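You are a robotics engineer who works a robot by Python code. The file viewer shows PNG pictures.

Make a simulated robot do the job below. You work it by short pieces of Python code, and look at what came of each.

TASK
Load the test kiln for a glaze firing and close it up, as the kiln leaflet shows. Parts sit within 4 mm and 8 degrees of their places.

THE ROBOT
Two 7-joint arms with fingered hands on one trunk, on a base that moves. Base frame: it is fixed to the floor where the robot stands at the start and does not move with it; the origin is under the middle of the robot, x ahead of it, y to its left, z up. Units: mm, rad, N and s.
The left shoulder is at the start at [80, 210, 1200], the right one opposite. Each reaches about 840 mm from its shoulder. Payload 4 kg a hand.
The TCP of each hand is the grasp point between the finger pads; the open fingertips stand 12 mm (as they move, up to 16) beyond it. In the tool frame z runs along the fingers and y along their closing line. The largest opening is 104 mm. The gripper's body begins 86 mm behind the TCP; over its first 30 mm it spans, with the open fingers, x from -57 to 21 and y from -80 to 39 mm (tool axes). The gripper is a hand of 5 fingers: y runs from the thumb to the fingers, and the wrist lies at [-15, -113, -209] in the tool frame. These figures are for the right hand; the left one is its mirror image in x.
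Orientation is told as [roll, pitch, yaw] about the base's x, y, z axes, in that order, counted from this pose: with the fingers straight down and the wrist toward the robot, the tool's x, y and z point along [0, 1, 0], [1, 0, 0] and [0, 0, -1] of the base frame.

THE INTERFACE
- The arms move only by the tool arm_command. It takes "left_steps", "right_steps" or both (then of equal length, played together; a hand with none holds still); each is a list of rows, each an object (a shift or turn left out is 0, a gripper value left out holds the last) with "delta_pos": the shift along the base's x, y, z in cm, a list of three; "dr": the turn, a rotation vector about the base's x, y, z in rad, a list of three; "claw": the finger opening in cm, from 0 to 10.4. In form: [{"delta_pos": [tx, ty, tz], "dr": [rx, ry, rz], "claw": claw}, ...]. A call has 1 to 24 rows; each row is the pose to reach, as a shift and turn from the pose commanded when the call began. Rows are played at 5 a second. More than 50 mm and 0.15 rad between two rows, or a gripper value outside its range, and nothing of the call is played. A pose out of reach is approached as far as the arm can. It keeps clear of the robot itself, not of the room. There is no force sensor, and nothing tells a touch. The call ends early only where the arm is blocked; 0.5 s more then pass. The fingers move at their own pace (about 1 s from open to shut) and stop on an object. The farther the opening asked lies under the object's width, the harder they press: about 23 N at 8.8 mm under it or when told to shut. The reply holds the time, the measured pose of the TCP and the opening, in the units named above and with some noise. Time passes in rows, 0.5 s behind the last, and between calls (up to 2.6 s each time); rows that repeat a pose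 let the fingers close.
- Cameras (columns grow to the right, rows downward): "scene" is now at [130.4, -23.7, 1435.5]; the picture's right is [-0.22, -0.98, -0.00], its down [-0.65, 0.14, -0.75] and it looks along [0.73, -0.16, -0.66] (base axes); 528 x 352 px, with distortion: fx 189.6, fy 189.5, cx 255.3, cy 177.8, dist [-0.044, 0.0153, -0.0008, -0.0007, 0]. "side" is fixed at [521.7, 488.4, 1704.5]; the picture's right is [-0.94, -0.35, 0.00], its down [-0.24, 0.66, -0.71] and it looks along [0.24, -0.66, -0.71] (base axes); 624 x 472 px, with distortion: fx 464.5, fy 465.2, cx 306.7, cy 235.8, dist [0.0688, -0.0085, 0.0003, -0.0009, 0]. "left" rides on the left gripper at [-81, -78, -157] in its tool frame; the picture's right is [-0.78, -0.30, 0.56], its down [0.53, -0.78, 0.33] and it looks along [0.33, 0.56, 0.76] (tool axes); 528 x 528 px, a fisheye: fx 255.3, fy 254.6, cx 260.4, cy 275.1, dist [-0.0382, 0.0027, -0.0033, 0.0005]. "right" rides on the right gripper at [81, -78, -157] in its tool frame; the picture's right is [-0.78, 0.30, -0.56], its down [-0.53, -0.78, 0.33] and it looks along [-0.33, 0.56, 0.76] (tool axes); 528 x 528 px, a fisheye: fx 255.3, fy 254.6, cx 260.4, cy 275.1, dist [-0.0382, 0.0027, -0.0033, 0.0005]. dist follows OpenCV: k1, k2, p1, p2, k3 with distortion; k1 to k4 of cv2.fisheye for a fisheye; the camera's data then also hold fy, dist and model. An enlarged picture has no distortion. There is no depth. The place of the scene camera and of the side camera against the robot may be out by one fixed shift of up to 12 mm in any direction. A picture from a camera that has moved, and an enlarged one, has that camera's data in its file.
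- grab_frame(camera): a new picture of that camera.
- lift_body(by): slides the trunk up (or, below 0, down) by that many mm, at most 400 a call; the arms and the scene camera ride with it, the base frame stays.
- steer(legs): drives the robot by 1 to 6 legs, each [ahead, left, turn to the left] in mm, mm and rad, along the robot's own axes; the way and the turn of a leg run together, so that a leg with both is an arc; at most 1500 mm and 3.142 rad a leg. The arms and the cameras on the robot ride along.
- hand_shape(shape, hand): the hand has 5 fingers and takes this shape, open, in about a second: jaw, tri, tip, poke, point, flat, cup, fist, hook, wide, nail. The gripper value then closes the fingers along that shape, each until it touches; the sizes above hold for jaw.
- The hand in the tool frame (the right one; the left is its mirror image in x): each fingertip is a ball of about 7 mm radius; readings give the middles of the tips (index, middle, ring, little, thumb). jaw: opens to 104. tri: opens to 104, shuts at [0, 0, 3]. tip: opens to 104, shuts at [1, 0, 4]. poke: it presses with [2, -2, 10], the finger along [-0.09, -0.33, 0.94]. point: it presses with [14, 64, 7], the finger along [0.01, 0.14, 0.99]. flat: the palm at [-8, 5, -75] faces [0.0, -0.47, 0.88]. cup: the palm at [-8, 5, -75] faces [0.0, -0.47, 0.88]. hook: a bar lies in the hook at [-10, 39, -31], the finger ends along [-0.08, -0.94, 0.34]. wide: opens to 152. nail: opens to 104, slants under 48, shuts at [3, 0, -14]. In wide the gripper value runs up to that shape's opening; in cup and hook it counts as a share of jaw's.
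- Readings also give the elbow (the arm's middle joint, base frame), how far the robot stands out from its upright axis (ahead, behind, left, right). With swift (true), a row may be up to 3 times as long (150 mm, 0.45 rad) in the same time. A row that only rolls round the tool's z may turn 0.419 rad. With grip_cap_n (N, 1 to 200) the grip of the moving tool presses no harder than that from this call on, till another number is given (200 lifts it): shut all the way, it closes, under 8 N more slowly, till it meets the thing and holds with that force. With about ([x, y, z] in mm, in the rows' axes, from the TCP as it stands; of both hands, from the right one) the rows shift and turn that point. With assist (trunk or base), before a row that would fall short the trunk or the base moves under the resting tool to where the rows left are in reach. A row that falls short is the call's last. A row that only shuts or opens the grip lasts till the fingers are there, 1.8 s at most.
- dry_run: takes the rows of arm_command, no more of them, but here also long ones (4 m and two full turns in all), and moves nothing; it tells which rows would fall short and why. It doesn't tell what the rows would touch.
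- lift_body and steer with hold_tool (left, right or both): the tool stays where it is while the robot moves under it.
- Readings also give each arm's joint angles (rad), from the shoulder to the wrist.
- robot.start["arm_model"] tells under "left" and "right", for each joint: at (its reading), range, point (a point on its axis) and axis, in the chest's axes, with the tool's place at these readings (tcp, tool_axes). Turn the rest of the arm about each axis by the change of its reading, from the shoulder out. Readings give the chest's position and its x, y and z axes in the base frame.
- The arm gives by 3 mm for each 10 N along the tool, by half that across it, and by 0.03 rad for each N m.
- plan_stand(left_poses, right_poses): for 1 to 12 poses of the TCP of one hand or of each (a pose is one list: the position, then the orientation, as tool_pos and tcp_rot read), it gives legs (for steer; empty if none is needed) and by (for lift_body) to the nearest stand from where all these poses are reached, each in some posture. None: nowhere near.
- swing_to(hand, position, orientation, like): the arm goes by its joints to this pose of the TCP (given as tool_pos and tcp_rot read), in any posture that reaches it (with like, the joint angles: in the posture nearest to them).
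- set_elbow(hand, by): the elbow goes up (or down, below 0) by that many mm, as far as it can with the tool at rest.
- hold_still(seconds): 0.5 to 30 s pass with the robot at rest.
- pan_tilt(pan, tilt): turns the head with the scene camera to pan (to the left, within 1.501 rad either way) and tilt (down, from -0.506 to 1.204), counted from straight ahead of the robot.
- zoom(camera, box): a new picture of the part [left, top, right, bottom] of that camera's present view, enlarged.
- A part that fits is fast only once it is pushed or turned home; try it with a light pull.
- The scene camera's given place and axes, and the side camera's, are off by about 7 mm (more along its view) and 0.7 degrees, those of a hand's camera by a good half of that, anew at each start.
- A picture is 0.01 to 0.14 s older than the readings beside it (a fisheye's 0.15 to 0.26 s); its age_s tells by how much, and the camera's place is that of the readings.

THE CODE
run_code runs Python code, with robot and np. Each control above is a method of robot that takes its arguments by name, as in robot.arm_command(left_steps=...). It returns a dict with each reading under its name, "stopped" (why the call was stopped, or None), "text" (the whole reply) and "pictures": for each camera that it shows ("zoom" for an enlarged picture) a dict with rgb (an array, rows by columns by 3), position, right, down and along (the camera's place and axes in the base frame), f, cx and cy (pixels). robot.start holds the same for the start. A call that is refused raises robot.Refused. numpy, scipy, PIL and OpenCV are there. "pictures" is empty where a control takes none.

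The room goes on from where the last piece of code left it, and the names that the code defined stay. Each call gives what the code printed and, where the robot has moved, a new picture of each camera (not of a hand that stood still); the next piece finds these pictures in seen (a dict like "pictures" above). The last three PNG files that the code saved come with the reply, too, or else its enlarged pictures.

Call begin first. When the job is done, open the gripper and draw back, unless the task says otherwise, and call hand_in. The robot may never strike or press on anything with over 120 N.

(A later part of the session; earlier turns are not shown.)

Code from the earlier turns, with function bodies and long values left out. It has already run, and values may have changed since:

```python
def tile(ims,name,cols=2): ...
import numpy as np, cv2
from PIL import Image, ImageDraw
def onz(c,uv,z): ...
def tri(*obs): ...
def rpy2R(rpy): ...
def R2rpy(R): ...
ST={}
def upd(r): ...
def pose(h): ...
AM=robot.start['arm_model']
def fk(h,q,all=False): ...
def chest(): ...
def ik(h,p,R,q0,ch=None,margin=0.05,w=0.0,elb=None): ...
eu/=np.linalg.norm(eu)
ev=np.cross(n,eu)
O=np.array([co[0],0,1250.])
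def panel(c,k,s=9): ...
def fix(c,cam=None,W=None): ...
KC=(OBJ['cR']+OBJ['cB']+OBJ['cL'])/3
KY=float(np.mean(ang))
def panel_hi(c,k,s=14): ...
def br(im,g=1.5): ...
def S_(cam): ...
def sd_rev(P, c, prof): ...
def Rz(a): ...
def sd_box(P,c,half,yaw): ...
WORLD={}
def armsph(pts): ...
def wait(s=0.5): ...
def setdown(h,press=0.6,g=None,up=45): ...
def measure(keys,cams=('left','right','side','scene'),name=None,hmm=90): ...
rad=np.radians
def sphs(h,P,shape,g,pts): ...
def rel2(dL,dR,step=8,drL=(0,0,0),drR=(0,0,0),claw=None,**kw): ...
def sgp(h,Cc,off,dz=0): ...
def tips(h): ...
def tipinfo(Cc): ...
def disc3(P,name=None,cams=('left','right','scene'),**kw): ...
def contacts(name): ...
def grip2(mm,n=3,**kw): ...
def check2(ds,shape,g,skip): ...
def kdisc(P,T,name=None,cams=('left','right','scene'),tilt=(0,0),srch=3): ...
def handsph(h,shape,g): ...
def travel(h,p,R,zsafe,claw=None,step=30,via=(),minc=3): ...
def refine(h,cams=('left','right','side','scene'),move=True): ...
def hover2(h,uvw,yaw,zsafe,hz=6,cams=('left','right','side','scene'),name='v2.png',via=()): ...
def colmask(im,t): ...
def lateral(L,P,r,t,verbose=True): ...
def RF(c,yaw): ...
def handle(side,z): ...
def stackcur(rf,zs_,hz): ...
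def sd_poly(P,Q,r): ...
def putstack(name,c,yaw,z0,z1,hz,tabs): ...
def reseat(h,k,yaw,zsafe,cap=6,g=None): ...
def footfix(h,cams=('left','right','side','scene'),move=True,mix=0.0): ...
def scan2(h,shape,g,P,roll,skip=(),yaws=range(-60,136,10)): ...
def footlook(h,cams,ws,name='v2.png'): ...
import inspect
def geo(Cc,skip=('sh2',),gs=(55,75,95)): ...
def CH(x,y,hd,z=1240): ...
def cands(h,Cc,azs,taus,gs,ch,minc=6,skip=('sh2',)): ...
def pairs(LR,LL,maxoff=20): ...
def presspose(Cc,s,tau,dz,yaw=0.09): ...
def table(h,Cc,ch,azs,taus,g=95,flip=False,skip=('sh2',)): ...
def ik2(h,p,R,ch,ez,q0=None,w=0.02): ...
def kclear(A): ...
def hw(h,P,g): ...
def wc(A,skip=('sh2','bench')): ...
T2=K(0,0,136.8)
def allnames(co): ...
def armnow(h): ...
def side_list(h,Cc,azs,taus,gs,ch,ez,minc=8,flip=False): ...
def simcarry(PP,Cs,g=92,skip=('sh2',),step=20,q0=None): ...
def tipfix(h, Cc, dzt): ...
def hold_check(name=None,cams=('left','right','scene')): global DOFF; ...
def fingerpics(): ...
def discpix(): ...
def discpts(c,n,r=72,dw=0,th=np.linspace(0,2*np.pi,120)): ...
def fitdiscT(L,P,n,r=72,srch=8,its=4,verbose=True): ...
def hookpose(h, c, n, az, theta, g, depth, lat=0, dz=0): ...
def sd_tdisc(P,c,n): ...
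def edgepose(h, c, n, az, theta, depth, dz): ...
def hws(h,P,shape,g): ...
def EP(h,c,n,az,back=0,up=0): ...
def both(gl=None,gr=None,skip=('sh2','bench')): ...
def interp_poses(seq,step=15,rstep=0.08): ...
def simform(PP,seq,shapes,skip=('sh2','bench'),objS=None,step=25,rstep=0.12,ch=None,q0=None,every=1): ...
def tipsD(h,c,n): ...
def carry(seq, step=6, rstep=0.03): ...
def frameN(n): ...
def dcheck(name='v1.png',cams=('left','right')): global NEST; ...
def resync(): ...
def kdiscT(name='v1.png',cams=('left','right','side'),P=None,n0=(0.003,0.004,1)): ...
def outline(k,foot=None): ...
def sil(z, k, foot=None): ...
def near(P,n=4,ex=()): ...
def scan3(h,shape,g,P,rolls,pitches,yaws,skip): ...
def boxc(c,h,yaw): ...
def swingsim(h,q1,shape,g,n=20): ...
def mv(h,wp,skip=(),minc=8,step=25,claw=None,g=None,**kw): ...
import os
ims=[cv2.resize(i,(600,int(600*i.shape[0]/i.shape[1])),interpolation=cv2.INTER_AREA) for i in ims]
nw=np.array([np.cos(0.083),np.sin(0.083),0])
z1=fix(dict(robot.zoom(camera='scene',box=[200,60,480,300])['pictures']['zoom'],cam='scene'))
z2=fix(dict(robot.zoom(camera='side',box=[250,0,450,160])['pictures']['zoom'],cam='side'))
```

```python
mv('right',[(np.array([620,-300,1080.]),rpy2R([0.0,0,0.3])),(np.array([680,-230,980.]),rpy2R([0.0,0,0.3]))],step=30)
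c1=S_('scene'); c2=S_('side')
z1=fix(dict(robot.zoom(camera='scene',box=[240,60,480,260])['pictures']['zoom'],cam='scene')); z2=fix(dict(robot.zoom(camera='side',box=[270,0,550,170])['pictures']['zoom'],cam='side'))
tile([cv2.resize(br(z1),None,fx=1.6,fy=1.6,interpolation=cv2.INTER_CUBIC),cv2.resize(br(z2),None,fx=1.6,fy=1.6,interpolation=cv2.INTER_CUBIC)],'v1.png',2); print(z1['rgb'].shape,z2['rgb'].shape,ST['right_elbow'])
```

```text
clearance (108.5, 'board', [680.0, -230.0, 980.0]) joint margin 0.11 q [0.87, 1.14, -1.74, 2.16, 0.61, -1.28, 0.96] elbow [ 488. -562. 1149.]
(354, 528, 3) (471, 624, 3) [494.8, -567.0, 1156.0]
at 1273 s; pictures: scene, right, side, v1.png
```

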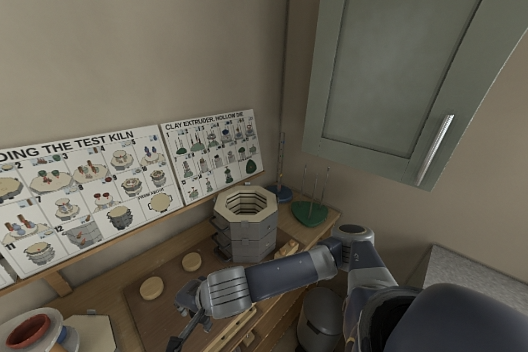

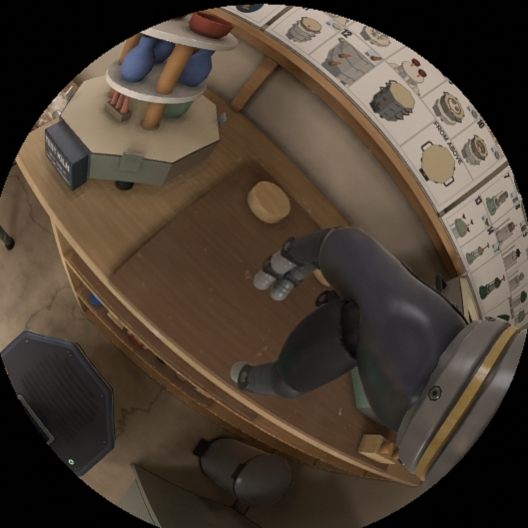

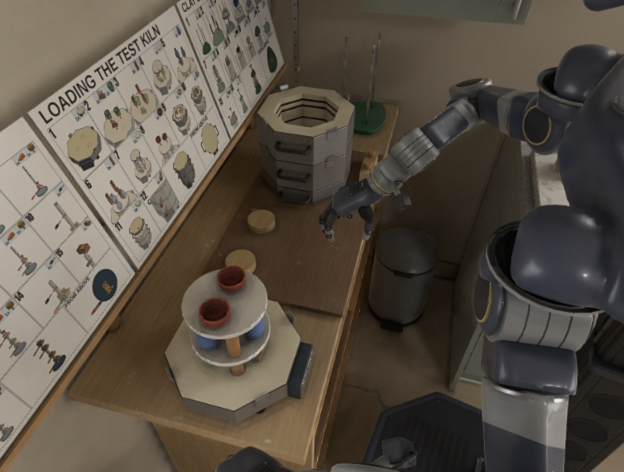

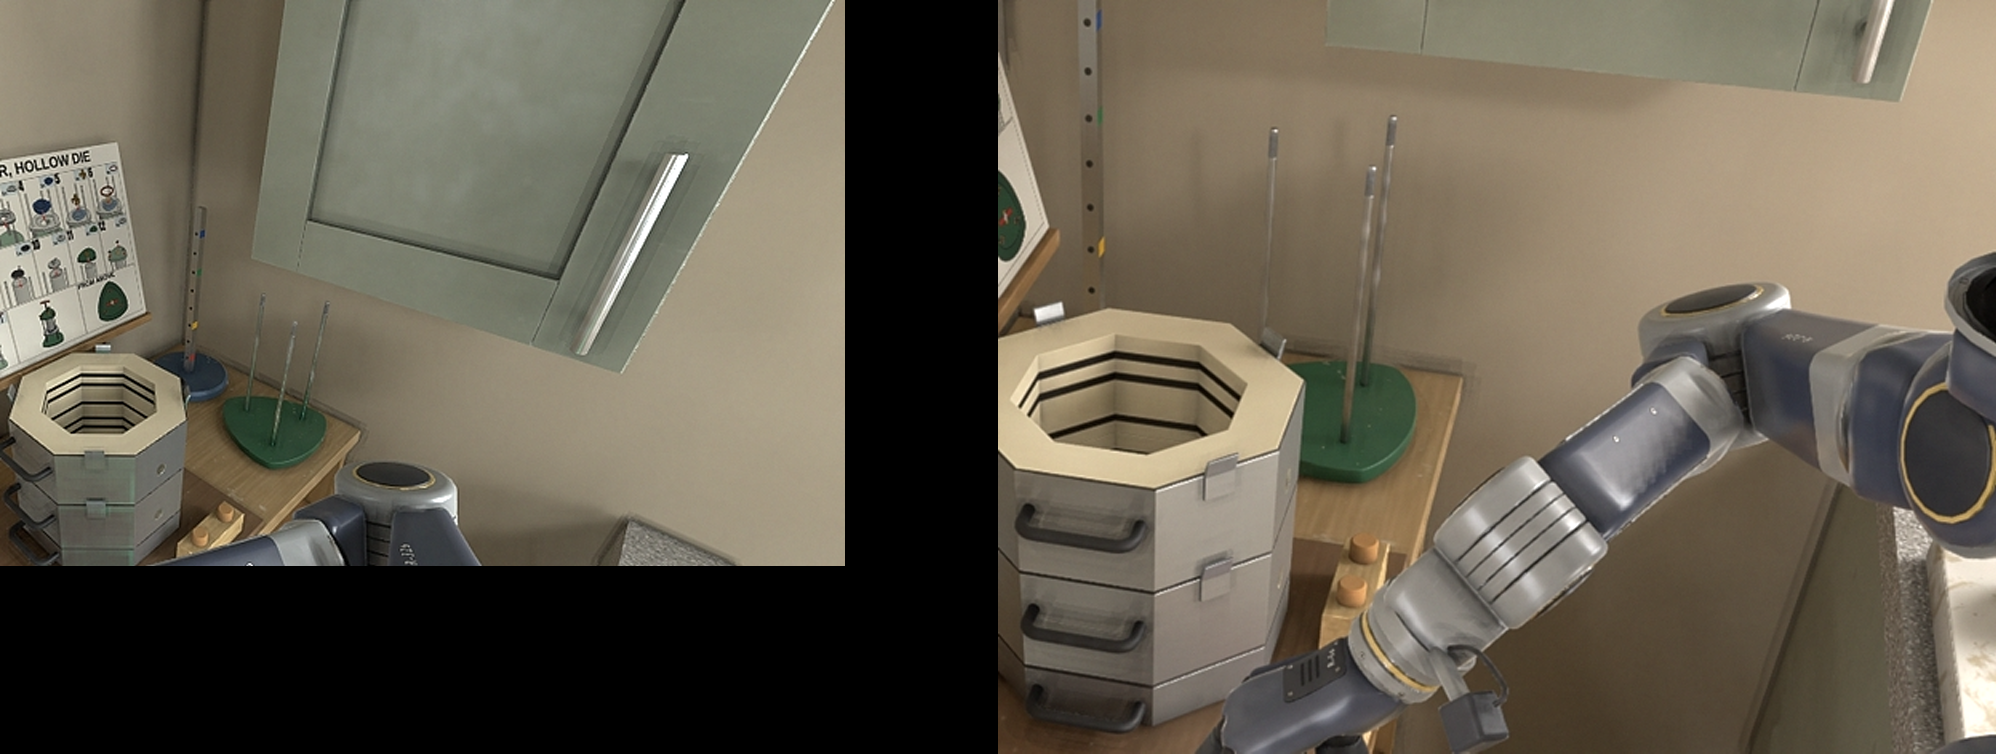

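```python
def T_(a,b): 
    P_,e=tri((z1,(a[0]/1.6,a[1]/1.6)),(z2,((b[0]-998)/1.6,b[1]/1.6))); return np.round(P_),np.round(e,1)
for n,a,b in(('cab far corner',(252,259),(1327,45)),('cab near corner',(622,372),(1900,101)),('cab handle low',(583,352),(1862,81)),('rod1',(263,294),(1274,128)),('rod2',(295,322),(1371,167)),('rod3',(327,302),(1393,116)),('rod2 foot',(274,446),(1345,441)),('rod3 foot',(304,417),(1366,385)),('gauge yellow',(194,326),(1100,246)),('gauge blue',(202,234),(1099,20))): print(n,*T_(a,b))
print('gauge top',onz(z1,(202/1.6,207/1.6),1200),onz(z1,(202/1.6,207/1.6),1300))
print('green front',onz(z1,(272/1.6,468/1.6),850),onz(z1,(223/1.6,420/1.6),850),'blue',onz(z1,(200/1.6,401/1.6),850))
```

```text
cab far corner [ 820. -762. 1250.] [0.4 0.4]
cab near corner [ 426. -807. 1246.] [0.3 0.3]
cab handle low [ 455. -773. 1268.] [0.1 0.1]
rod1 [ 898. -915. 1123.] [0.4 0.4]
rod2 [ 803. -874. 1121.] [0. 0.]
rod3 [ 810. -976. 1123.] [0.6 0.6]
rod2 foot [ 801. -877.  862.] [1.6 1.6]
rod3 foot [ 812. -990.  862.] [2.1 2.1]
gauge yellow [1061. -923.  989.] [1.5 1.5]
gauge blue [1059. -923. 1189.] [0.2 0.2]
gauge top [ 1161.5 -1031.3  1200. ] [ 921.2 -763.2 1300. ]
green front [ 773.2 -837.3  850. ] [ 918.1 -872.2  850. ] blue [ 990.9 -882.7  850. ]
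at 1273 s; pictures: none, as the robot has not moved
```

```python
ycab=np.arctan2(45,394); mid=np.array([623,-784.5]); nc=np.array([np.sin(ycab),-np.cos(ycab)])
WORLD['cab']=(sd_box,np.r_[mid+nc*160,1600.],np.array([202,162,355.]),ycab)
WORLD['cabh']=(sd_poly,np.array([[455,-773,1262.],[455,-773,1450.]]),9)
for i,r_ in enumerate([(898,-915),(803,-874),(810,-978)]): WORLD[f'rod{i}']=(sd_poly,np.array([[*r_,850.],[*r_,1123.]]),5)
WORLD['green']=(sd_rev,np.array([838,-922,850.]),[(0,100),(16,100)])
def sd_poster(P):
    n=P@nw; d=(1020+0.2626*(P[:,2]-1250)-n)*0.967; return np.where(P[:,2]>1060,np.minimum(d,1085-n),1085-n)
WORLD['poster']=(sd_poster,); print('poster n at 1075',1020+0.2626*(1075-1250))
WORLD['ledge']=(sd_box,np.array([1080.3,89.9,1059.]),np.array([100,900,15.]),0.083)
S_('side'); S_('scene')
def barpose(h,c,yaw,zb,th,psi,depth=4,dv=0):
    # pinch on a handle bar; th: pitch from level, psi: turn about the closing line so that the wrist comes toward the robot
    s=1 if h=='left' else -1; F=Rz(yaw); e=F@[0,s,0]; b=F@[1,0,0]; up=np.array([0,0,1.])
    z=-e*np.cos(th)-up*np.sin(th); y=e*np.sin(th)-up*np.cos(th); z=z*np.cos(psi)+b*np.sin(psi); R=np.c_[np.cross(y,z),y,z]
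    B=np.r_[c[:2],zb]+e*149+b*dv
    return B-R@[0,-0.5,-depth],R
def armopts(h,P,ch,ezs,seed):
    o=[]; rg=np.array(AM[h]['range'])
    q,e,pts=ik(h,*P,np.array(seed),ch)
    for ez in ezs:
        q2,e,pts=ik2(h,*P,ch,ez,q); mg=np.min(np.r_[q2-rg[:,0],rg[:,1]-q2])
        if e<0.8 and q2[5]<-0.3: o.append((wc(armsph(pts),()),round(mg,2),round(q2[3],2),int(pts[3][2]),np.round(q2,1).tolist()))
    return o
RC=np.array([895.3,-550.2]); RY=0.083
for bx,by,hd in((365,-215,-0.15),(365,-215,-0.45)):
  for cz in(1300,):
    ch=CH(bx,by,hd,cz); print('stand',bx,by,hd,cz)
    for th,psi in((55,10),(62,10),(70,10),(62,25)):
        for h in('right','left'):
            P=barpose(h,RC,RY,1042,rad(th),rad(psi)); A=hws(h,P,'tri',20)
            print(th,psi,h,wc(A,[k for k in WORLD if k.startswith('st_')]),armopts(h,P,ch,(1180,1280,1380),[0.7,1.4,-1.1,1.2,1.1,-1.5,1.6]))
```

```text
poster n at 1075 974.045
stand 365 -215 -0.15 1300
55 10 right (-5.2, 'cab') [((-8.0, 'cab'), 0.33, 0.8, 1180, [0.7, 1.2, -0.7, 0.8, 0.7, -1.7, 1.3]), ((-14.0, 'cab'), 0.62, 0.8, 1280, [0.8, 1.5, -1.6, 0.8, 1.5, -1.4, 1.4]), ((-11.3, 'cab'), 0.44, 0.8, 1359, [0.8, 1.7, -2.1, 0.8, 2.1, -1.2, 1.4])]
55 10 left (75.6, 'poster') [((118.4, 'b2'), 0.12, 0.96, 1180, [-0.3, 1.2, -0.9, 1.0, 0.7, -1.8, 2.9]), ((129.6, 'b2'), 0.02, 0.96, 1226, [-0.2, 1.3, -1.3, 1.0, 1.1, -1.7, 3.0]), ((130.2, 'b2'), 0.02, 0.96, 1227, [-0.2, 1.3, -1.3, 1.0, 1.1, -1.7, 3.0])]
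62 10 right (15.9, 'cab') [((13.2, 'cab'), 0.35, 0.92, 1180, [0.7, 1.2, -0.9, 0.9, 0.7, -1.7, 1.4]), ((8.0, 'cab'), 0.63, 0.92, 1279, [0.8, 1.5, -1.6, 0.9, 1.4, -1.4, 1.5]), ((9.3, 'cab'), 0.48, 0.92, 1343, [0.8, 1.7, -1.9, 0.9, 1.8, -1.2, 1.5])]
62 10 left (76.2, 'poster') [((134.6, 'st_t11'), 0.09, 0.81, 1180, [-0.4, 1.2, -0.7, 0.8, 0.5, -1.9, 2.8]), ((134.6, 'st_t11'), 0.02, 0.81, 1279, [-0.3, 1.5, -1.6, 0.8, 1.3, -1.7, 3.0]), ((134.8, 'st_t11'), 0.02, 0.81, 1295, [-0.3, 1.5, -1.7, 0.8, 1.4, -1.6, 3.0])]
70 10 right (44.1, 'cab') [((40.3, 'cab'), 0.37, 1.03, 1180, [0.8, 1.2, -1.0, 1.0, 0.7, -1.6, 1.5]), ((33.0, 'cab'), 0.63, 1.03, 1279, [0.8, 1.5, -1.6, 1.0, 1.2, -1.4, 1.6]), ((36.2, 'cab'), 0.41, 1.03, 1365, [0.8, 1.8, -2.1, 1.0, 1.7, -1.1, 1.7])]
70 10 left (76.0, 'poster') [((119.4, 'st_t11'), 0.03, 0.6, 1187, [-0.6, 1.2, -0.5, 0.6, 0.2, -2.0, 2.7]), ((126.7, 'st_t11'), 0.11, 0.6, 1280, [-0.4, 1.5, -1.6, 0.6, 1.3, -1.8, 2.9]), ((126.7, 'st_t11'), 0.15, 0.6, 1364, [-0.5, 1.7, -2.4, 0.6, 2.1, -1.5, 2.9])]
62 25 right (14.1, 'cab') [((11.5, 'cab'), 0.6, 1.18, 1180, [1.0, 1.2, -1.1, 1.2, 0.9, -1.4, 1.6]), ((6.9, 'cabh'), 0.67, 1.18, 1280, [1.0, 1.5, -1.6, 1.2, 1.3, -1.1, 1.8]), ((11.5, 'cab'), 0.47, 1.18, 1346, [1.0, 1.7, -2.0, 1.2, 1.6, -0.9, 1.8])]
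62 25 left (115.9, 'poster') [((113.7, 'st_t11'), 0.02, 0.95, 1156, [-0.4, 1.1, -0.8, 0.9, 0.3, -1.9, 3.0]), ((113.7, 'st_t11'), 0.02, 0.95, 1156, [-0.4, 1.1, -0.8, 0.9, 0.3, -1.9, 3.0]), ((113.8, 'st_t11'), 0.02, 0.95, 1156, [-0.4, 1.1, -0.8, 0.9, 0.3, -1.9, 3.0])]
stand 365 -215 -0.45 1300
55 10 right (-5.2, 'cab') [((-8.0, 'cab'), 0.2, 0.23, 1231, [0.1, 1.4, -0.0, 0.2, 0.0, -1.5, 1.1]), ((-8.0, 'cab'), 0.19, 0.23, 1279, [0.2, 1.5, -1.5, 0.2, 1.5, -1.4, 1.2]), ((-8.0, 'cab'), 0.02, 0.23, 1330, [0.1, 1.6, -2.5, 0.2, 2.6, -1.3, 1.1])]
55 10 left (75.6, 'poster') []
62 10 right (15.9, 'cab') [((13.2, 'cab'), 0.41, 0.45, 1200, [0.0, 1.3, -0.0, 0.4, -0.1, -1.5, 1.1]), ((13.2, 'cab'), 0.41, 0.45, 1279, [0.2, 1.5, -1.5, 0.4, 1.4, -1.4, 1.3]), ((13.2, 'cab'), 0.12, 0.45, 1352, [0.2, 1.7, -2.4, 0.4, 2.3, -1.2, 1.3])]
62 10 left (76.2, 'poster') []
70 10 right (44.1, 'cab') [((41.4, 'cab'), 0.48, 0.61, 1192, [0.1, 1.3, -0.6, 0.6, 0.3, -1.5, 1.3]), ((41.5, 'cab'), 0.57, 0.61, 1279, [0.3, 1.5, -1.5, 0.6, 1.2, -1.3, 1.5]), ((41.5, 'cab'), 0.14, 0.61, 1367, [0.2, 1.7, -2.4, 0.6, 2.1, -1.1, 1.5])]
70 10 left (76.0, 'poster') []
62 25 right (14.1, 'cab') [((11.5, 'cab'), 0.62, 0.85, 1180, [0.4, 1.2, -0.9, 0.8, 0.7, -1.4, 1.5]), ((11.5, 'cab'), 0.67, 0.85, 1279, [0.5, 1.5, -1.6, 0.8, 1.4, -1.1, 1.7]), ((11.4, 'cab'), 0.52, 0.85, 1329, [0.4, 1.6, -2.0, 0.8, 1.7, -1.0, 1.7])]
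62 25 left (115.9, 'poster') [((112.1, 'st_t11'), 0.3, 1.31, 1140, [-1.0, 1.0, 1.0, 1.3, -1.2, -1.7, 2.3]), ((113.7, 'st_t11'), 0.67, 1.31, 1279, [-1.2, 1.5, 1.6, 1.3, -1.8, -1.2, 2.3]), ((113.8, 'st_t11'), 0.52, 1.31, 1327, [-1.1, 1.6, 1.8, 1.3, -2.1, -1.1, 2.3])]
at 1273 s; pictures: none, as the robot has not moved
```

```python
def solve_best(h,P,ch,seed,ez):
    q,e,pts=ik(h,*P,np.array(seed,float),ch); q,e,pts=ik2(h,*P,ch,ez,q); rg=np.array(AM[h]['range']); m=np.r_[q-rg[:,0],rg[:,1]-q]
    return q,e,pts,m
SEEDS={'std':[0.3,1.4,-1.4,1.1,1.2,-1.5,2.0],'flip':[0.3,1.4,-1.4,1.1,-1.9,1.6,-0.8]}
stk=[k for k in WORLD if k.startswith('st_')]
for bx,by,hd in((365,-215,-0.15),(365,-215,0.0)):
  print('== stand',bx,by,hd)
  for zb,cz in((1042,1330),(957,1260),(881,1200)):
    ch=CH(bx,by,hd,cz)
    for h,th,psi in(('right',68,15),('left',60,5),('left',60,18)):
        P=barpose(h,RC,RY,zb,rad(th),rad(psi)); A=hws(h,P,'tri',20); o=[]
        for fam in SEEDS:
            q,e,pts,m=solve_best(h,P,ch,SEEDS[fam],cz-30); o.append(f"{fam} e{e:.0f} {wc(armsph(pts),stk)} mg{m.min():.2f}(j{m.argmin()%7+1}) {np.round(q,1).tolist()}")
        print(zb,h,th,psi,wc(A,stk+['board','bench']),' | '.join(o))
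for bx,by,hd in((365,-215,-0.1),(330,0,0.0),(325,70,0.08)):
  print('== kiln from',bx,by,hd)
  for zb,cz in((1160,1400),(976,1300)):
    ch=CH(bx,by,hd,cz)
    for h,th,psi in(('right',68,15),('left',60,12)):
        P=barpose(h,KC,KY,zb,rad(th),rad(psi)); A=hws(h,P,'tri',20); o=[]
        for fam in SEEDS:
            q,e,pts,m=solve_best(h,P,ch,SEEDS[fam],cz-30); o.append(f"{fam} e{e:.0f} mg{m.min():.2f}(j{m.argmin()%7+1}) {np.round(q,1).tolist()}")
        print(zb,h,th,psi,' | '.join(o))
```

```text
== stand 365 -215 -0.15
1042 right 68 15 (32.9, 'cab') std e0 (28.0, 'cab') mg0.70(j2) [0.9, 1.5, -1.7, 1.1, 1.2, -1.2, 1.7] | flip e0 (27.9, 'cab') mg0.70(j2) [0.9, 1.5, -1.7, 1.1, -1.9, 1.2, -1.4]
1042 left 60 5 (59.8, 'poster') std e0 (147.6, 'poster') mg0.11(j7) [-0.3, 1.5, -1.6, 0.8, 1.4, -1.6, 2.9] | flip e0 (147.7, 'poster') mg0.43(j6) [-0.3, 1.5, -1.6, 0.8, -1.7, 1.6, -0.3]
1042 left 60 18 (102.4, 'poster') std e0 (144.8, 'b2') mg0.02(j7) [-0.3, 1.2, -1.0, 0.9, 0.6, -1.8, 3.0] | flip e0 (188.3, 'poster') mg0.45(j6) [-0.3, 1.5, -1.6, 0.9, -1.9, 1.6, 0.0]
957 right 68 15 (54.9, 'cab') std e0 (30.0, 'cab') mg0.71(j2) [0.9, 1.5, -1.7, 1.1, 1.3, -1.2, 1.7] | flip e0 (29.9, 'cab') mg0.71(j2) [0.9, 1.5, -1.7, 1.1, -1.9, 1.2, -1.4]
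957 left 60 5 (38.3, 'poster') std e0 (126.0, 'poster') mg0.11(j7) [-0.3, 1.5, -1.7, 0.8, 1.5, -1.5, 2.9] | flip e0 (126.1, 'poster') mg0.48(j6) [-0.3, 1.5, -1.7, 0.8, -1.7, 1.5, -0.3]
957 left 60 18 (73.0, 'puck2') std e0 (104.7, 'sh2') mg0.02(j7) [-0.3, 1.1, -1.0, 0.9, 0.6, -1.8, 3.0] | flip e0 (145.2, 'b2') mg0.50(j6) [-0.3, 1.5, -1.7, 0.9, -1.8, 1.5, 0.0]
881 right 68 15 (51.7, 'poster') std e0 (56.6, 'cab') mg0.71(j2) [0.9, 1.5, -1.8, 1.0, 1.3, -1.1, 1.7] | flip e0 (56.6, 'cab') mg0.71(j2) [0.9, 1.5, -1.8, 1.0, -1.9, 1.1, -1.4]
881 left 60 5 (19.0, 'poster') std e0 (106.7, 'poster') mg0.12(j7) [-0.3, 1.5, -1.7, 0.7, 1.5, -1.5, 2.9] | flip e0 (106.8, 'poster') mg0.53(j6) [-0.3, 1.5, -1.7, 0.7, -1.6, 1.5, -0.3]
881 left 60 18 (30.4, 'puck2') std e0 (92.9, 'sh2') mg0.02(j7) [-0.4, 1.1, -1.0, 0.9, 0.5, -1.7, 3.0] | flip e0 (110.1, 'b2') mg0.55(j6) [-0.3, 1.5, -1.8, 0.9, -1.8, 1.5, 0.1]
== stand 365 -215 0.0
1042 right 68 15 (32.9, 'cab') std e0 (24.0, 'cab') mg0.70(j1) [1.2, 1.5, -1.7, 1.2, 1.2, -1.2, 1.7] | flip e0 (24.0, 'cab') mg0.70(j1) [1.2, 1.5, -1.7, 1.2, -1.9, 1.2, -1.4]
1042 left 60 5 (59.8, 'poster') std e0 (147.6, 'poster') mg0.28(j7) [-0.5, 1.5, -1.6, 0.5, 1.4, -1.6, 2.7] | flip e0 (147.7, 'poster') mg0.45(j6) [-0.5, 1.5, -1.6, 0.5, -1.7, 1.6, -0.4]
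1042 left 60 18 (102.4, 'poster') std e0 (183.5, 'b2') mg0.02(j7) [-0.5, 1.3, -1.3, 0.7, 0.9, -1.6, 3.0] | flip e0 (188.3, 'poster') mg0.49(j6) [-0.5, 1.5, -1.6, 0.7, -1.9, 1.5, -0.1]
957 right 68 15 (54.9, 'cab') std e0 (25.8, 'cab') mg0.71(j1) [1.2, 1.5, -1.7, 1.2, 1.2, -1.2, 1.7] | flip e0 (25.8, 'cab') mg0.71(j1) [1.2, 1.5, -1.7, 1.2, -1.9, 1.2, -1.4]
957 left 60 5 (38.3, 'poster') std e0 (126.0, 'poster') mg0.28(j7) [-0.5, 1.5, -1.7, 0.5, 1.5, -1.5, 2.7] | flip e0 (126.1, 'poster') mg0.44(j4) [-0.5, 1.5, -1.7, 0.5, -1.7, 1.5, -0.4]
957 left 60 18 (73.0, 'puck2') std e0 (135.9, 'sh2') mg0.02(j7) [-0.5, 1.3, -1.3, 0.7, 0.9, -1.6, 3.0] | flip e0 (165.4, 'b2') mg0.54(j6) [-0.5, 1.5, -1.7, 0.7, -1.8, 1.5, -0.1]
881 right 68 15 (51.7, 'poster') std e0 (53.1, 'cab') mg0.71(j2) [1.2, 1.5, -1.8, 1.2, 1.2, -1.1, 1.8] | flip e0 (53.0, 'cab') mg0.71(j2) [1.2, 1.5, -1.8, 1.2, -1.9, 1.1, -1.4]
881 left 60 5 (19.0, 'poster') std e0 (106.7, 'poster') mg0.29(j7) [-0.6, 1.5, -1.8, 0.4, 1.6, -1.5, 2.7] | flip e0 (106.8, 'poster') mg0.41(j4) [-0.6, 1.5, -1.8, 0.4, -1.6, 1.5, -0.4]
881 left 60 18 (30.4, 'puck2') std e0 (106.8, 'sh2') mg0.02(j7) [-0.5, 1.3, -1.3, 0.7, 0.9, -1.6, 3.0] | flip e0 (132.3, 'sh2') mg0.59(j6) [-0.5, 1.5, -1.8, 0.7, -1.8, 1.4, -0.1]
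== kiln from 365 -215 -0.1
1160 right 68 15 std e0 mg0.08(j7) [-0.4, 1.5, -1.5, 1.0, 1.1, -1.8, 2.9] | flip e0 mg0.21(j6) [-0.4, 1.5, -1.5, 1.0, -2.0, 1.8, -0.2]
1160 left 60 12 std e0 mg0.23(j1) [1.6, 1.5, -1.5, 1.7, 1.3, -1.5, 1.9] | flip e0 mg0.23(j1) [1.6, 1.5, -1.5, 1.7, -1.8, 1.5, -1.2]
976 right 68 15 std e0 mg0.02(j7) [-0.5, 1.4, -1.7, 0.9, 1.3, -1.5, 3.0] | flip e0 mg0.48(j6) [-0.5, 1.5, -1.8, 0.9, -1.8, 1.5, -0.2]
976 left 60 12 std e0 mg0.25(j1) [1.6, 1.5, -1.8, 1.7, 1.2, -1.2, 2.0] | flip e0 mg0.25(j1) [1.6, 1.5, -1.8, 1.7, -1.9, 1.2, -1.1]
== kiln from 330 0 0.0
1160 right 68 15 std e0 mg0.18(j7) [0.4, 1.5, -1.5, 1.6, 1.2, -1.8, 2.8] | flip e0 mg0.24(j6) [0.4, 1.5, -1.5, 1.6, -2.0, 1.8, -0.3]
1160 left 60 12 std e0 mg0.36(j7) [0.9, 1.5, -1.5, 1.8, 1.3, -1.6, 2.6] | flip e0 mg0.37(j6) [0.9, 1.5, -1.5, 1.8, -1.9, 1.6, -0.5]
976 right 68 15 std e0 mg0.10(j7) [0.4, 1.4, -1.8, 1.6, 1.1, -1.5, 2.9] | flip e0 mg0.51(j6) [0.4, 1.4, -1.8, 1.6, -2.0, 1.5, -0.2]
976 left 60 12 std e0 mg0.29(j7) [0.9, 1.5, -1.8, 1.8, 1.2, -1.4, 2.7] | flip e0 mg0.65(j6) [0.9, 1.5, -1.8, 1.8, -2.0, 1.4, -0.4]
== kiln from 325 70 0.08
1160 right 68 15 std e0 mg0.28(j6) [0.7, 1.5, -1.6, 1.8, 1.1, -1.7, 2.7] | flip e0 mg0.28(j6) [0.7, 1.5, -1.6, 1.8, -2.0, 1.7, -0.4]
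1160 left 60 12 std e0 mg0.21(j7) [0.6, 1.5, -1.5, 1.7, 1.3, -1.7, 2.8] | flip e0 mg0.34(j6) [0.6, 1.5, -1.5, 1.7, -1.9, 1.7, -0.4]
976 right 68 15 std e0 mg0.20(j7) [0.7, 1.4, -1.8, 1.7, 1.1, -1.5, 2.8] | flip e0 mg0.55(j6) [0.7, 1.4, -1.8, 1.7, -2.1, 1.5, -0.3]
976 left 60 12 std e0 mg0.15(j7) [0.6, 1.5, -1.8, 1.6, 1.2, -1.4, 2.9] | flip e0 mg0.62(j6) [0.6, 1.5, -1.8, 1.6, -1.9, 1.4, -0.3]
at 1273 s; pictures: none, as the robot has not moved
```

```python
upd(robot.pan_tilt(pan=-0.1,tilt=0.7))
mv('right',[(np.array([690,-260,1100.]),rpy2R([0,0,0.3]))])
upd(robot.lift_body(by=70)); upd(robot.steer(legs=[[-200,40,0]])); wait(); print(ST['robot x, y, heading'],ST['chest position'],pose('right')[0],pose('left')[0])
upd(robot.hand_shape(shape='tri',hand='left')); grip2(20,4,grip_cap_n=200); wait()
BG={'right':(rad(68),rad(15)),'left':(rad(62),rad(12))}
chA=CH(365,-215,-0.12,1330); READY={}
for h,p in(('right',[740,-500,1130]),('left',[740,-130,1130])):
    R=barpose(h,RC,RY,1042,*BG[h])[1]; q,e,pts,m=solve_best(h,(np.array(p,float),R),chA,SEEDS['flip'],1290); READY[h]=q
    cp,cR=chest(); P_,T_2,pts,ax=fk(h,q,all=True); q0=np.array(ST[h+'_joint angles'])
    tr=np.array([cp+cR@fk(h,q0+(q-q0)*f,all=True)[0] for f in np.linspace(0,1,21)])
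    print(h,np.round(q0,2).tolist(),'->',np.round(q,2).tolist(),round(e,1),(cp+cR@P_).round(),swingsim(h,q,'tri',20,40),'box',tr.min(0).round(),tr.max(0).round())
```

```text
clearance (118.9, 'board', [681.0, -233.0, 991.0]) joint margin 0.37 q [0.88, 1.43, -1.31, 2.18, 1.11, -1.44, 0.85] elbow [ 498. -582. 1224.]
[93.4, -48.4, -0.097] [95.5, -51.7, 1341.6] [ 493.2 -199.2 1170.1] [ 439.7  424.6 1159.1]
right [0.87, 1.43, -1.31, 2.2, 1.1, -1.45, 0.87] -> [1.09, 1.44, -1.39, 2.12, -1.93, 1.83, -0.71] 0.0 [ 477. -328. 1141.] (222.4, 'cabh', 0.0, [491.0, -198.0, 1172.0]) box [ 452. -328. 1141.] [ 600.  -52. 1424.]
left [1.86, 0.82, -0.73, 1.95, 1.23, -1.78, -0.92] -> [0.64, 1.46, -1.37, 2.14, -1.71, 1.99, 0.19] 0.0 [ 468.   42. 1141.] (269.8, 'sh2', 1.0, [468.0, 42.0, 1141.0]) box [ 413. -104. 1141.] [ 651.  473. 1529.]
at 1285 s; pictures: scene, right, left, side
```

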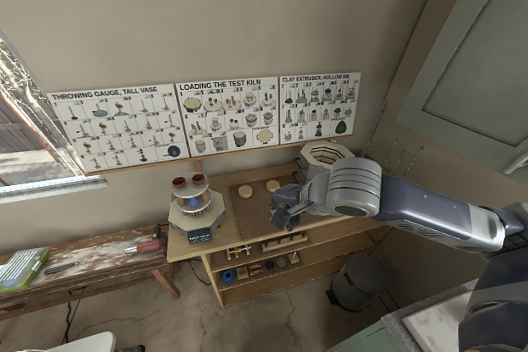

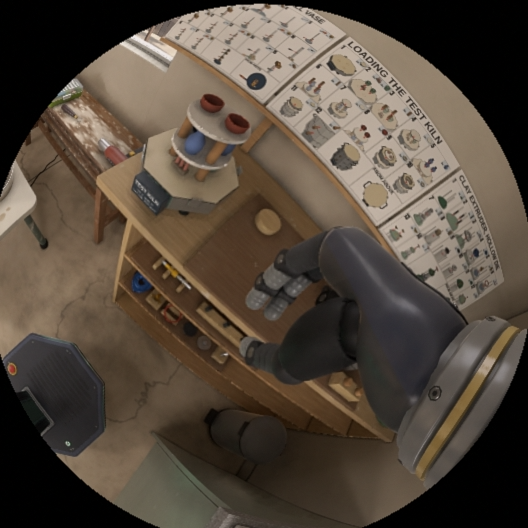

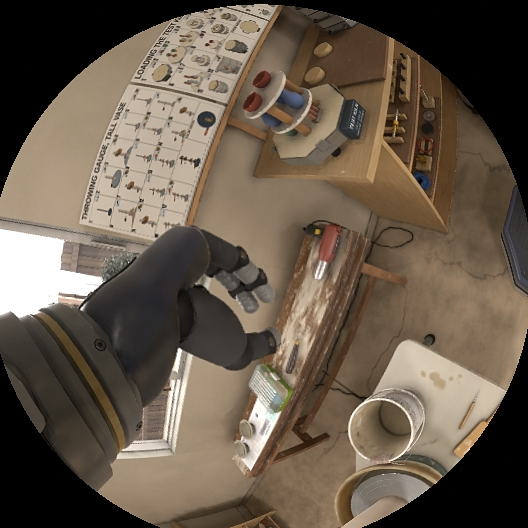

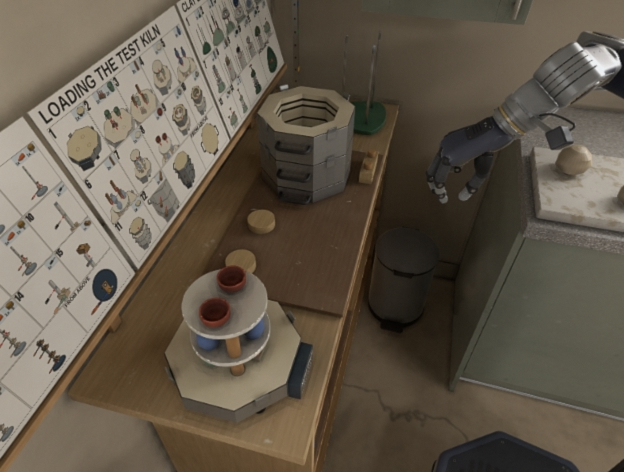

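```python
chA=CH(365,-215,-0.12,1420)
for h,p in(('right',[740,-500,1140]),('left',[780,-150,1140])):
    R=barpose(h,RC,RY,1042,*BG[h])[1]; q,e,pts,m=solve_best(h,(np.array(p,float),R),chA,SEEDS['flip'],1360); READY[h]=q
    cp,cR=chest(); P_,T_2,pts,ax=fk(h,q,all=True); w=swingsim(h,q,'tri',20,40); print(h,np.round(q,2).tolist(),round(e,1),(cp+cR@P_).round(),w)
    assert w[0]>150
    try:
        r=upd(robot.swing_to(hand=h,position=list(map(float,cp+cR@P_)),orientation=list(map(float,R2rpy(cR@T_2))),like=list(map(float,q)))); wait(); print(r['stopped'],pose(h)[0],ST[h+'_joint angles'],ST[h+'_elbow'])
    except robot.Refused as ex: print('refused',ex)
```

```text
right [1.13, 1.36, -1.7, 2.11, -2.16, 1.62, -0.67] 0.0 [ 477. -328. 1061.] (184.0, 'counter', 1.0, [477.0, -328.0, 1061.0])
None [ 476.1 -328.4 1061.3] [1.126, 1.386, -1.714, 2.115, -2.147, 1.599, -0.637] [233.5, -552.1, 1290.0]
left [0.6, 1.36, -1.64, 1.97, -1.95, 1.76, 0.1] 0.0 [ 508.   23. 1062.] (216.6, 'kiln', 1.0, [508.0, 23.0, 1062.0])
None [ 507.5   22.9 1061.8] [0.611, 1.398, -1.656, 1.986, -1.93, 1.733, 0.115] [438.8, 311.8, 1292.4]
at 1296 s; pictures: scene, right, left, side
```

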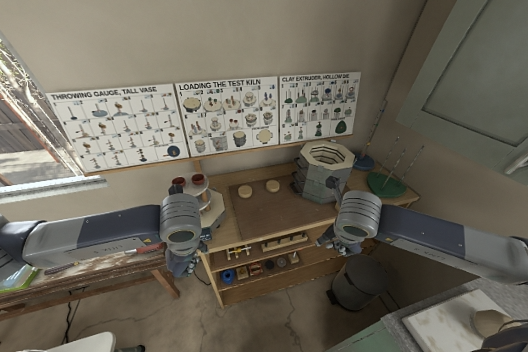

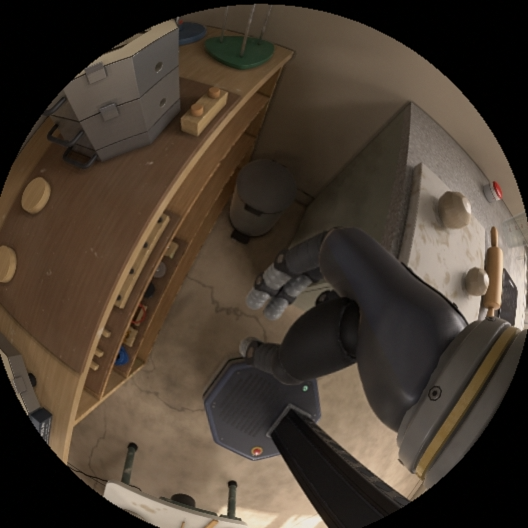

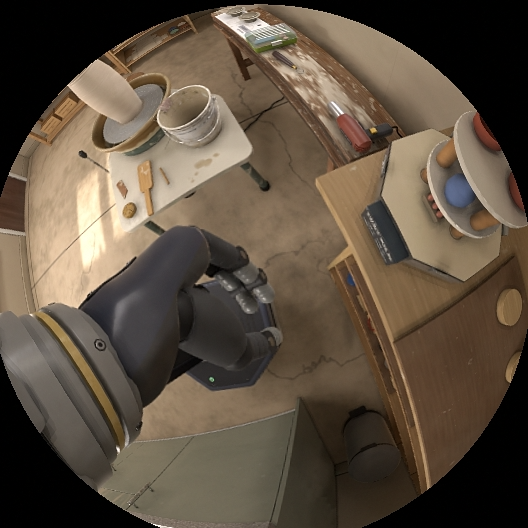

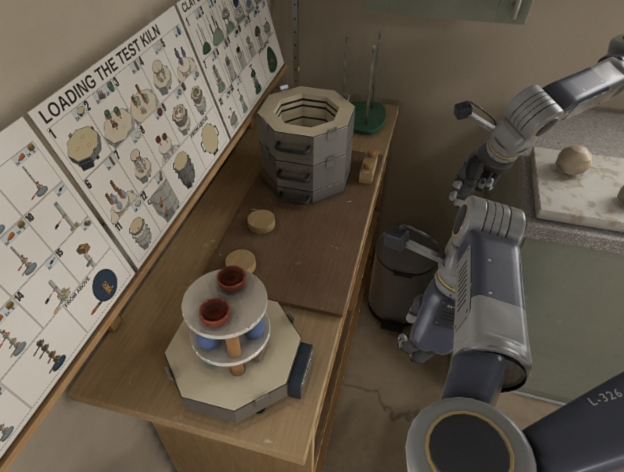

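```python
import inspect
from PIL import Image
ims=[Image.open(f'p{i}.png') for i in (9,10,11,12)]
print([im.size for im in ims])
w,h_=ims[0].size
W_=Image.new('RGB',(2*w,2*h_))
for i,im in enumerate(ims): W_.paste(im.resize((w,h_)),((i%2)*w,(i//2)*h_))
W_.save('last4.png')
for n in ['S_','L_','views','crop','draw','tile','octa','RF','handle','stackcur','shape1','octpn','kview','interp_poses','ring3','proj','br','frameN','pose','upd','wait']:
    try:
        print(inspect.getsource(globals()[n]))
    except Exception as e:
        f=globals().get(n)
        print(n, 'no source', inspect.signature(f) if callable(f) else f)
print({k:ST[k] for k in ['robot x, y, heading','stands out','trunk travel left (down, up)','chest position']})
```

```text
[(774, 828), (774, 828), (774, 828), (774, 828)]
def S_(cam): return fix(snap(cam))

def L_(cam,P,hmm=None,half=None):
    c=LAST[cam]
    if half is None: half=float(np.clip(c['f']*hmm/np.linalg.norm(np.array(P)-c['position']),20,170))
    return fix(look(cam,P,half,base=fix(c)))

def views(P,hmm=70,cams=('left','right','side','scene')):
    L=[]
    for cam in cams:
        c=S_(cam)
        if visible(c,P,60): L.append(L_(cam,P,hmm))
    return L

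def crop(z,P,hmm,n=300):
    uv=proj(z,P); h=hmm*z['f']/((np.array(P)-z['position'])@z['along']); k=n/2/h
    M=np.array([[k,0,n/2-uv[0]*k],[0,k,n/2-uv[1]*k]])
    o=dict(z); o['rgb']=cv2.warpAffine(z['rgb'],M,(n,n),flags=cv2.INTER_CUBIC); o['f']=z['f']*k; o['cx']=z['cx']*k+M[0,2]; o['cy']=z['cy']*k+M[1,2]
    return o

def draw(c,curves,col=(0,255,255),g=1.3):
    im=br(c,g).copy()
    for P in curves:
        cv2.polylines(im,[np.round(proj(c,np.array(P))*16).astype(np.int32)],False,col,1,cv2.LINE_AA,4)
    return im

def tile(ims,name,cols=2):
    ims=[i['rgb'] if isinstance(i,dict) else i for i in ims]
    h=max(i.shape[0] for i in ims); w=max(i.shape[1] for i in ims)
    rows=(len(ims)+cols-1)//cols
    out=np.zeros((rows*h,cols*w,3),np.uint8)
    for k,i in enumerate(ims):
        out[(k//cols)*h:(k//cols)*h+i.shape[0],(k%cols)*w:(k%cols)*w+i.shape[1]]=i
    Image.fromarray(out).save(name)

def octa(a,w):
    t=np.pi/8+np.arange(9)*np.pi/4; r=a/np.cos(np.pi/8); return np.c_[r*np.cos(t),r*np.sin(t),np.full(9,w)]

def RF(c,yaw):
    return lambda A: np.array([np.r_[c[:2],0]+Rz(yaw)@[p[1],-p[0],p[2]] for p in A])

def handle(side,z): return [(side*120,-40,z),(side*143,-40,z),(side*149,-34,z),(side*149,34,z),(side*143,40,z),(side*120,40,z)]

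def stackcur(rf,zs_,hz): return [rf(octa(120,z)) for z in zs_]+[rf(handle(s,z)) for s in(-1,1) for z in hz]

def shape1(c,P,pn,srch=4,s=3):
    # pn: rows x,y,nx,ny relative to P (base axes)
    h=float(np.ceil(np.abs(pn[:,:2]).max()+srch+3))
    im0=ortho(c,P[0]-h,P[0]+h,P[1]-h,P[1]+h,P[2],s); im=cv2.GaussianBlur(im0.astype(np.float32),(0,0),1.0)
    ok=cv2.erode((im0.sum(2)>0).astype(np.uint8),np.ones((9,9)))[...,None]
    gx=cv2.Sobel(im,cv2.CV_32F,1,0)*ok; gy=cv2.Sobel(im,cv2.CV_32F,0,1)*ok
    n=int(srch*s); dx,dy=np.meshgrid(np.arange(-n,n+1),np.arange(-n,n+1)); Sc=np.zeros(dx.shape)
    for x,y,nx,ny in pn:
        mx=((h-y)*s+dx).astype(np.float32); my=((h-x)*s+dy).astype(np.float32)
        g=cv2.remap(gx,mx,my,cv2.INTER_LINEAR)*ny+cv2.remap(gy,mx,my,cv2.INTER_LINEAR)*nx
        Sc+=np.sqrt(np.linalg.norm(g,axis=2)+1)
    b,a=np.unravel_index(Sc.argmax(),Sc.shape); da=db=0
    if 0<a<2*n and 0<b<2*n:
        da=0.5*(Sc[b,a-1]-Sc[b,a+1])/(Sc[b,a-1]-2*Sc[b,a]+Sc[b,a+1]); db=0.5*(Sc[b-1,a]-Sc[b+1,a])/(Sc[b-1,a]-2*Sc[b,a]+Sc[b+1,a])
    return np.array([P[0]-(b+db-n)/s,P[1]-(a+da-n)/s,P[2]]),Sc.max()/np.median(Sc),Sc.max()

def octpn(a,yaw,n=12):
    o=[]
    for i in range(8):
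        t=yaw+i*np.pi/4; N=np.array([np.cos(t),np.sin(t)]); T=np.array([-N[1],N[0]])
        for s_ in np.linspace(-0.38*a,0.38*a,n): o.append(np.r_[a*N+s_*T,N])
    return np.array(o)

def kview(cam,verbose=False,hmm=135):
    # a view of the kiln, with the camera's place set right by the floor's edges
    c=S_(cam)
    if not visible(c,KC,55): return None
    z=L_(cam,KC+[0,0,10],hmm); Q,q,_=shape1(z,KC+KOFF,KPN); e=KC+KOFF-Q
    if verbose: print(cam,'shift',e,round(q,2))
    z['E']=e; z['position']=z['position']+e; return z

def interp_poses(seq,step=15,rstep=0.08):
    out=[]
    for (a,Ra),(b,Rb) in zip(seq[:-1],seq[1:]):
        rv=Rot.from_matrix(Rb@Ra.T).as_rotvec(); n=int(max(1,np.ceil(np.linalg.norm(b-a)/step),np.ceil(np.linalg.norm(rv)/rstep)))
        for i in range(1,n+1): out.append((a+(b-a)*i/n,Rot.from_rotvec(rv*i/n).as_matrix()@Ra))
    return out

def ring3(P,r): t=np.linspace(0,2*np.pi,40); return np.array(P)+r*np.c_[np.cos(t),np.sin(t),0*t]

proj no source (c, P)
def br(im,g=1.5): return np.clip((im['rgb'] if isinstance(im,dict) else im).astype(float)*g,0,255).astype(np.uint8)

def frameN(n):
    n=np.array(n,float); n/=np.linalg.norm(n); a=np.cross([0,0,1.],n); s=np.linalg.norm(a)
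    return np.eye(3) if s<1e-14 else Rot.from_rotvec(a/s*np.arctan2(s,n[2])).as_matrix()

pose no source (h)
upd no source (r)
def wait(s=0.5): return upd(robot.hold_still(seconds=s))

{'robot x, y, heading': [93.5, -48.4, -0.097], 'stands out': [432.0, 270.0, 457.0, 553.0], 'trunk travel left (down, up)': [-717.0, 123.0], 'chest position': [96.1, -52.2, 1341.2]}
at 1296 s; pictures: last4.png
```

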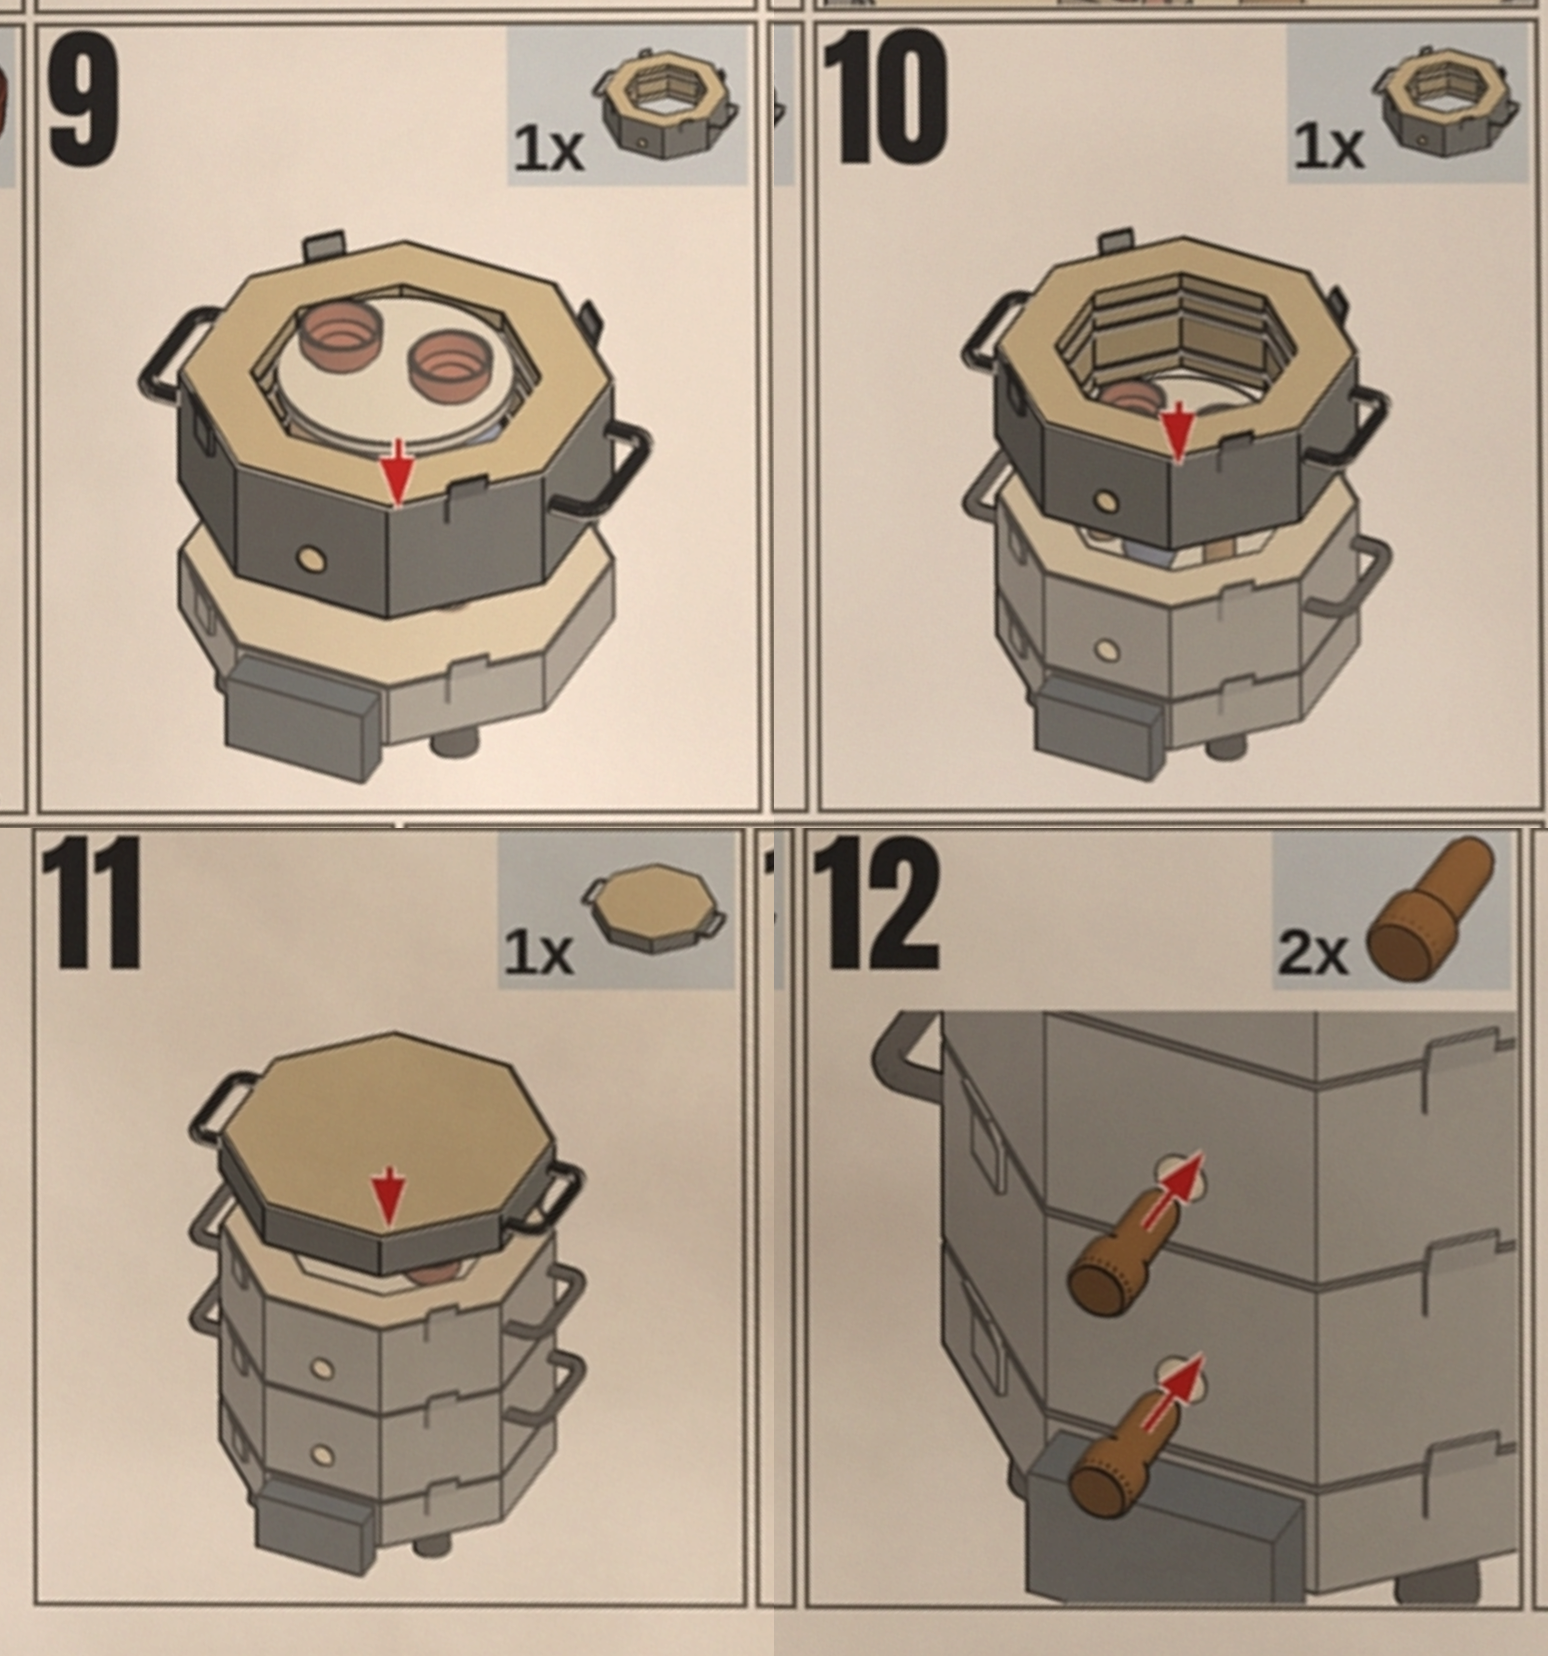

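```python
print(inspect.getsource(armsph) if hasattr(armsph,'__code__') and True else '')
def simdrive(stands,dz=0,n=10,skip=()):
    x0,y0,h0=ST['robot x, y, heading']; AA={h:np.vstack([hws(h,pose(h),ST[h+'_shape'],ST[h+'_finger_gap']),armnow(h)]) for h in('left','right')}
    prev=np.array([x0,y0,h0])
    for s in stands:
        s=np.array(s,float)
        for i in range(1,n+1):
            x,y,hd=prev+(s-prev)*i/n; o=[]
            for h,A in AA.items():
                B=A.copy(); B[:,:3]=(A[:,:3]-[x0,y0,0])@Rz(hd-h0).T+[x,y,dz]; o.append(wc(B,skip))
            print(np.round([x,y,hd],2),o)
        prev=s
simdrive([(365,-215,-0.12)],dz=80)
print(WORLD['cab'],WORLD['cabh'],WORLD['counter'])
```

```text
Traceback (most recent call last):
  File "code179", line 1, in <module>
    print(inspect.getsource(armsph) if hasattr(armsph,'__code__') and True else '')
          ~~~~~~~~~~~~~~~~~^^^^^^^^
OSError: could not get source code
at 1296 s; pictures: none, as the robot has not moved
```

```python
def simdrive(stands,dz=0,n=10,skip=()):
    x0,y0,h0=ST['robot x, y, heading']; AA={h:np.vstack([hws(h,pose(h),ST[h+'_shape'],ST[h+'_finger_gap']),armnow(h)]) for h in('left','right')}
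    prev=np.array([x0,y0,h0])
    for s in stands:
        s=np.array(s,float)
        for i in range(1,n+1):
            x,y,hd=prev+(s-prev)*i/n; o=[]
            for h,A in AA.items():
                B=A.copy(); B[:,:3]=(A[:,:3]-[x0,y0,0])@Rz(hd-h0).T+[x,y,dz]; o.append(wc(B,skip))
            print(np.round([x,y,hd],2),o)
        prev=s
simdrive([(365,-215,-0.12)],dz=80)
print(WORLD['cab'],WORLD['cabh'],WORLD['counter'])
print(armnow('right').round())
```

```text
[120.7 -65.1  -0.1] [(210.7, 'sh2'), (211.2, 'cabh')]
[147.8 -81.7  -0.1] [(189.6, 'sh2'), (181.1, 'cabh')]
[174.9 -98.4  -0.1] [(171.0, 'sh2'), (151.3, 'cabh')]
[ 202.1 -115.    -0.1] [(155.5, 'sh2'), (121.8, 'cabh')]
[ 229.2 -131.7   -0.1] [(142.7, 'sh2'), (92.9, 'cabh')]
[ 256.4 -148.4   -0.1] [(133.8, 'sh2'), (65.0, 'cabh')]
[ 283.6 -165.    -0.1] [(129.3, 'sh2'), (38.7, 'cabh')]
[ 310.7 -181.7   -0.1] [(129.5, 'sh2'), (15.7, 'cabh')]
[ 337.9 -198.3   -0.1] [(131.4, 'sh2'), (-0.8, 'cabh')]
[ 365.  -215.    -0.1] [(134.2, 'b2'), (-5.7, 'cabh')]
(<function sd_box at 0x7f0a58cd8ea0>, array([ 641.2, -943.5, 1600. ]), array([202., 162., 355.]), 0.11372042518248458) (<function sd_poly at 0x7f0a58bc00e0>, array([[ 455., -773., 1262.],
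       [ 455., -773., 1450.]]), 9) (<function sd_box at 0x7f0a58cd8ea0>, array([-200., -800.,  490.]), array([520, 290, 490]), 0.08)
[[ 235. -551. 1290.   58.]
 [ 268. -502. 1290.   58.]
 [ 302. -452. 1290.   58.]
 [ 335. -402. 1289.   58.]
 [ 369. -352. 1289.   58.]
 [ 403. -302. 1288.   58.]
 [ 235. -551. 1290.   62.]
 [ 214. -480. 1303.   62.]
 [ 194. -409. 1316.   62.]
 [ 173. -338. 1329.   62.]
 [ 153. -267. 1342.   62.]]
at 1296 s; pictures: none, as the robot has not moved
```

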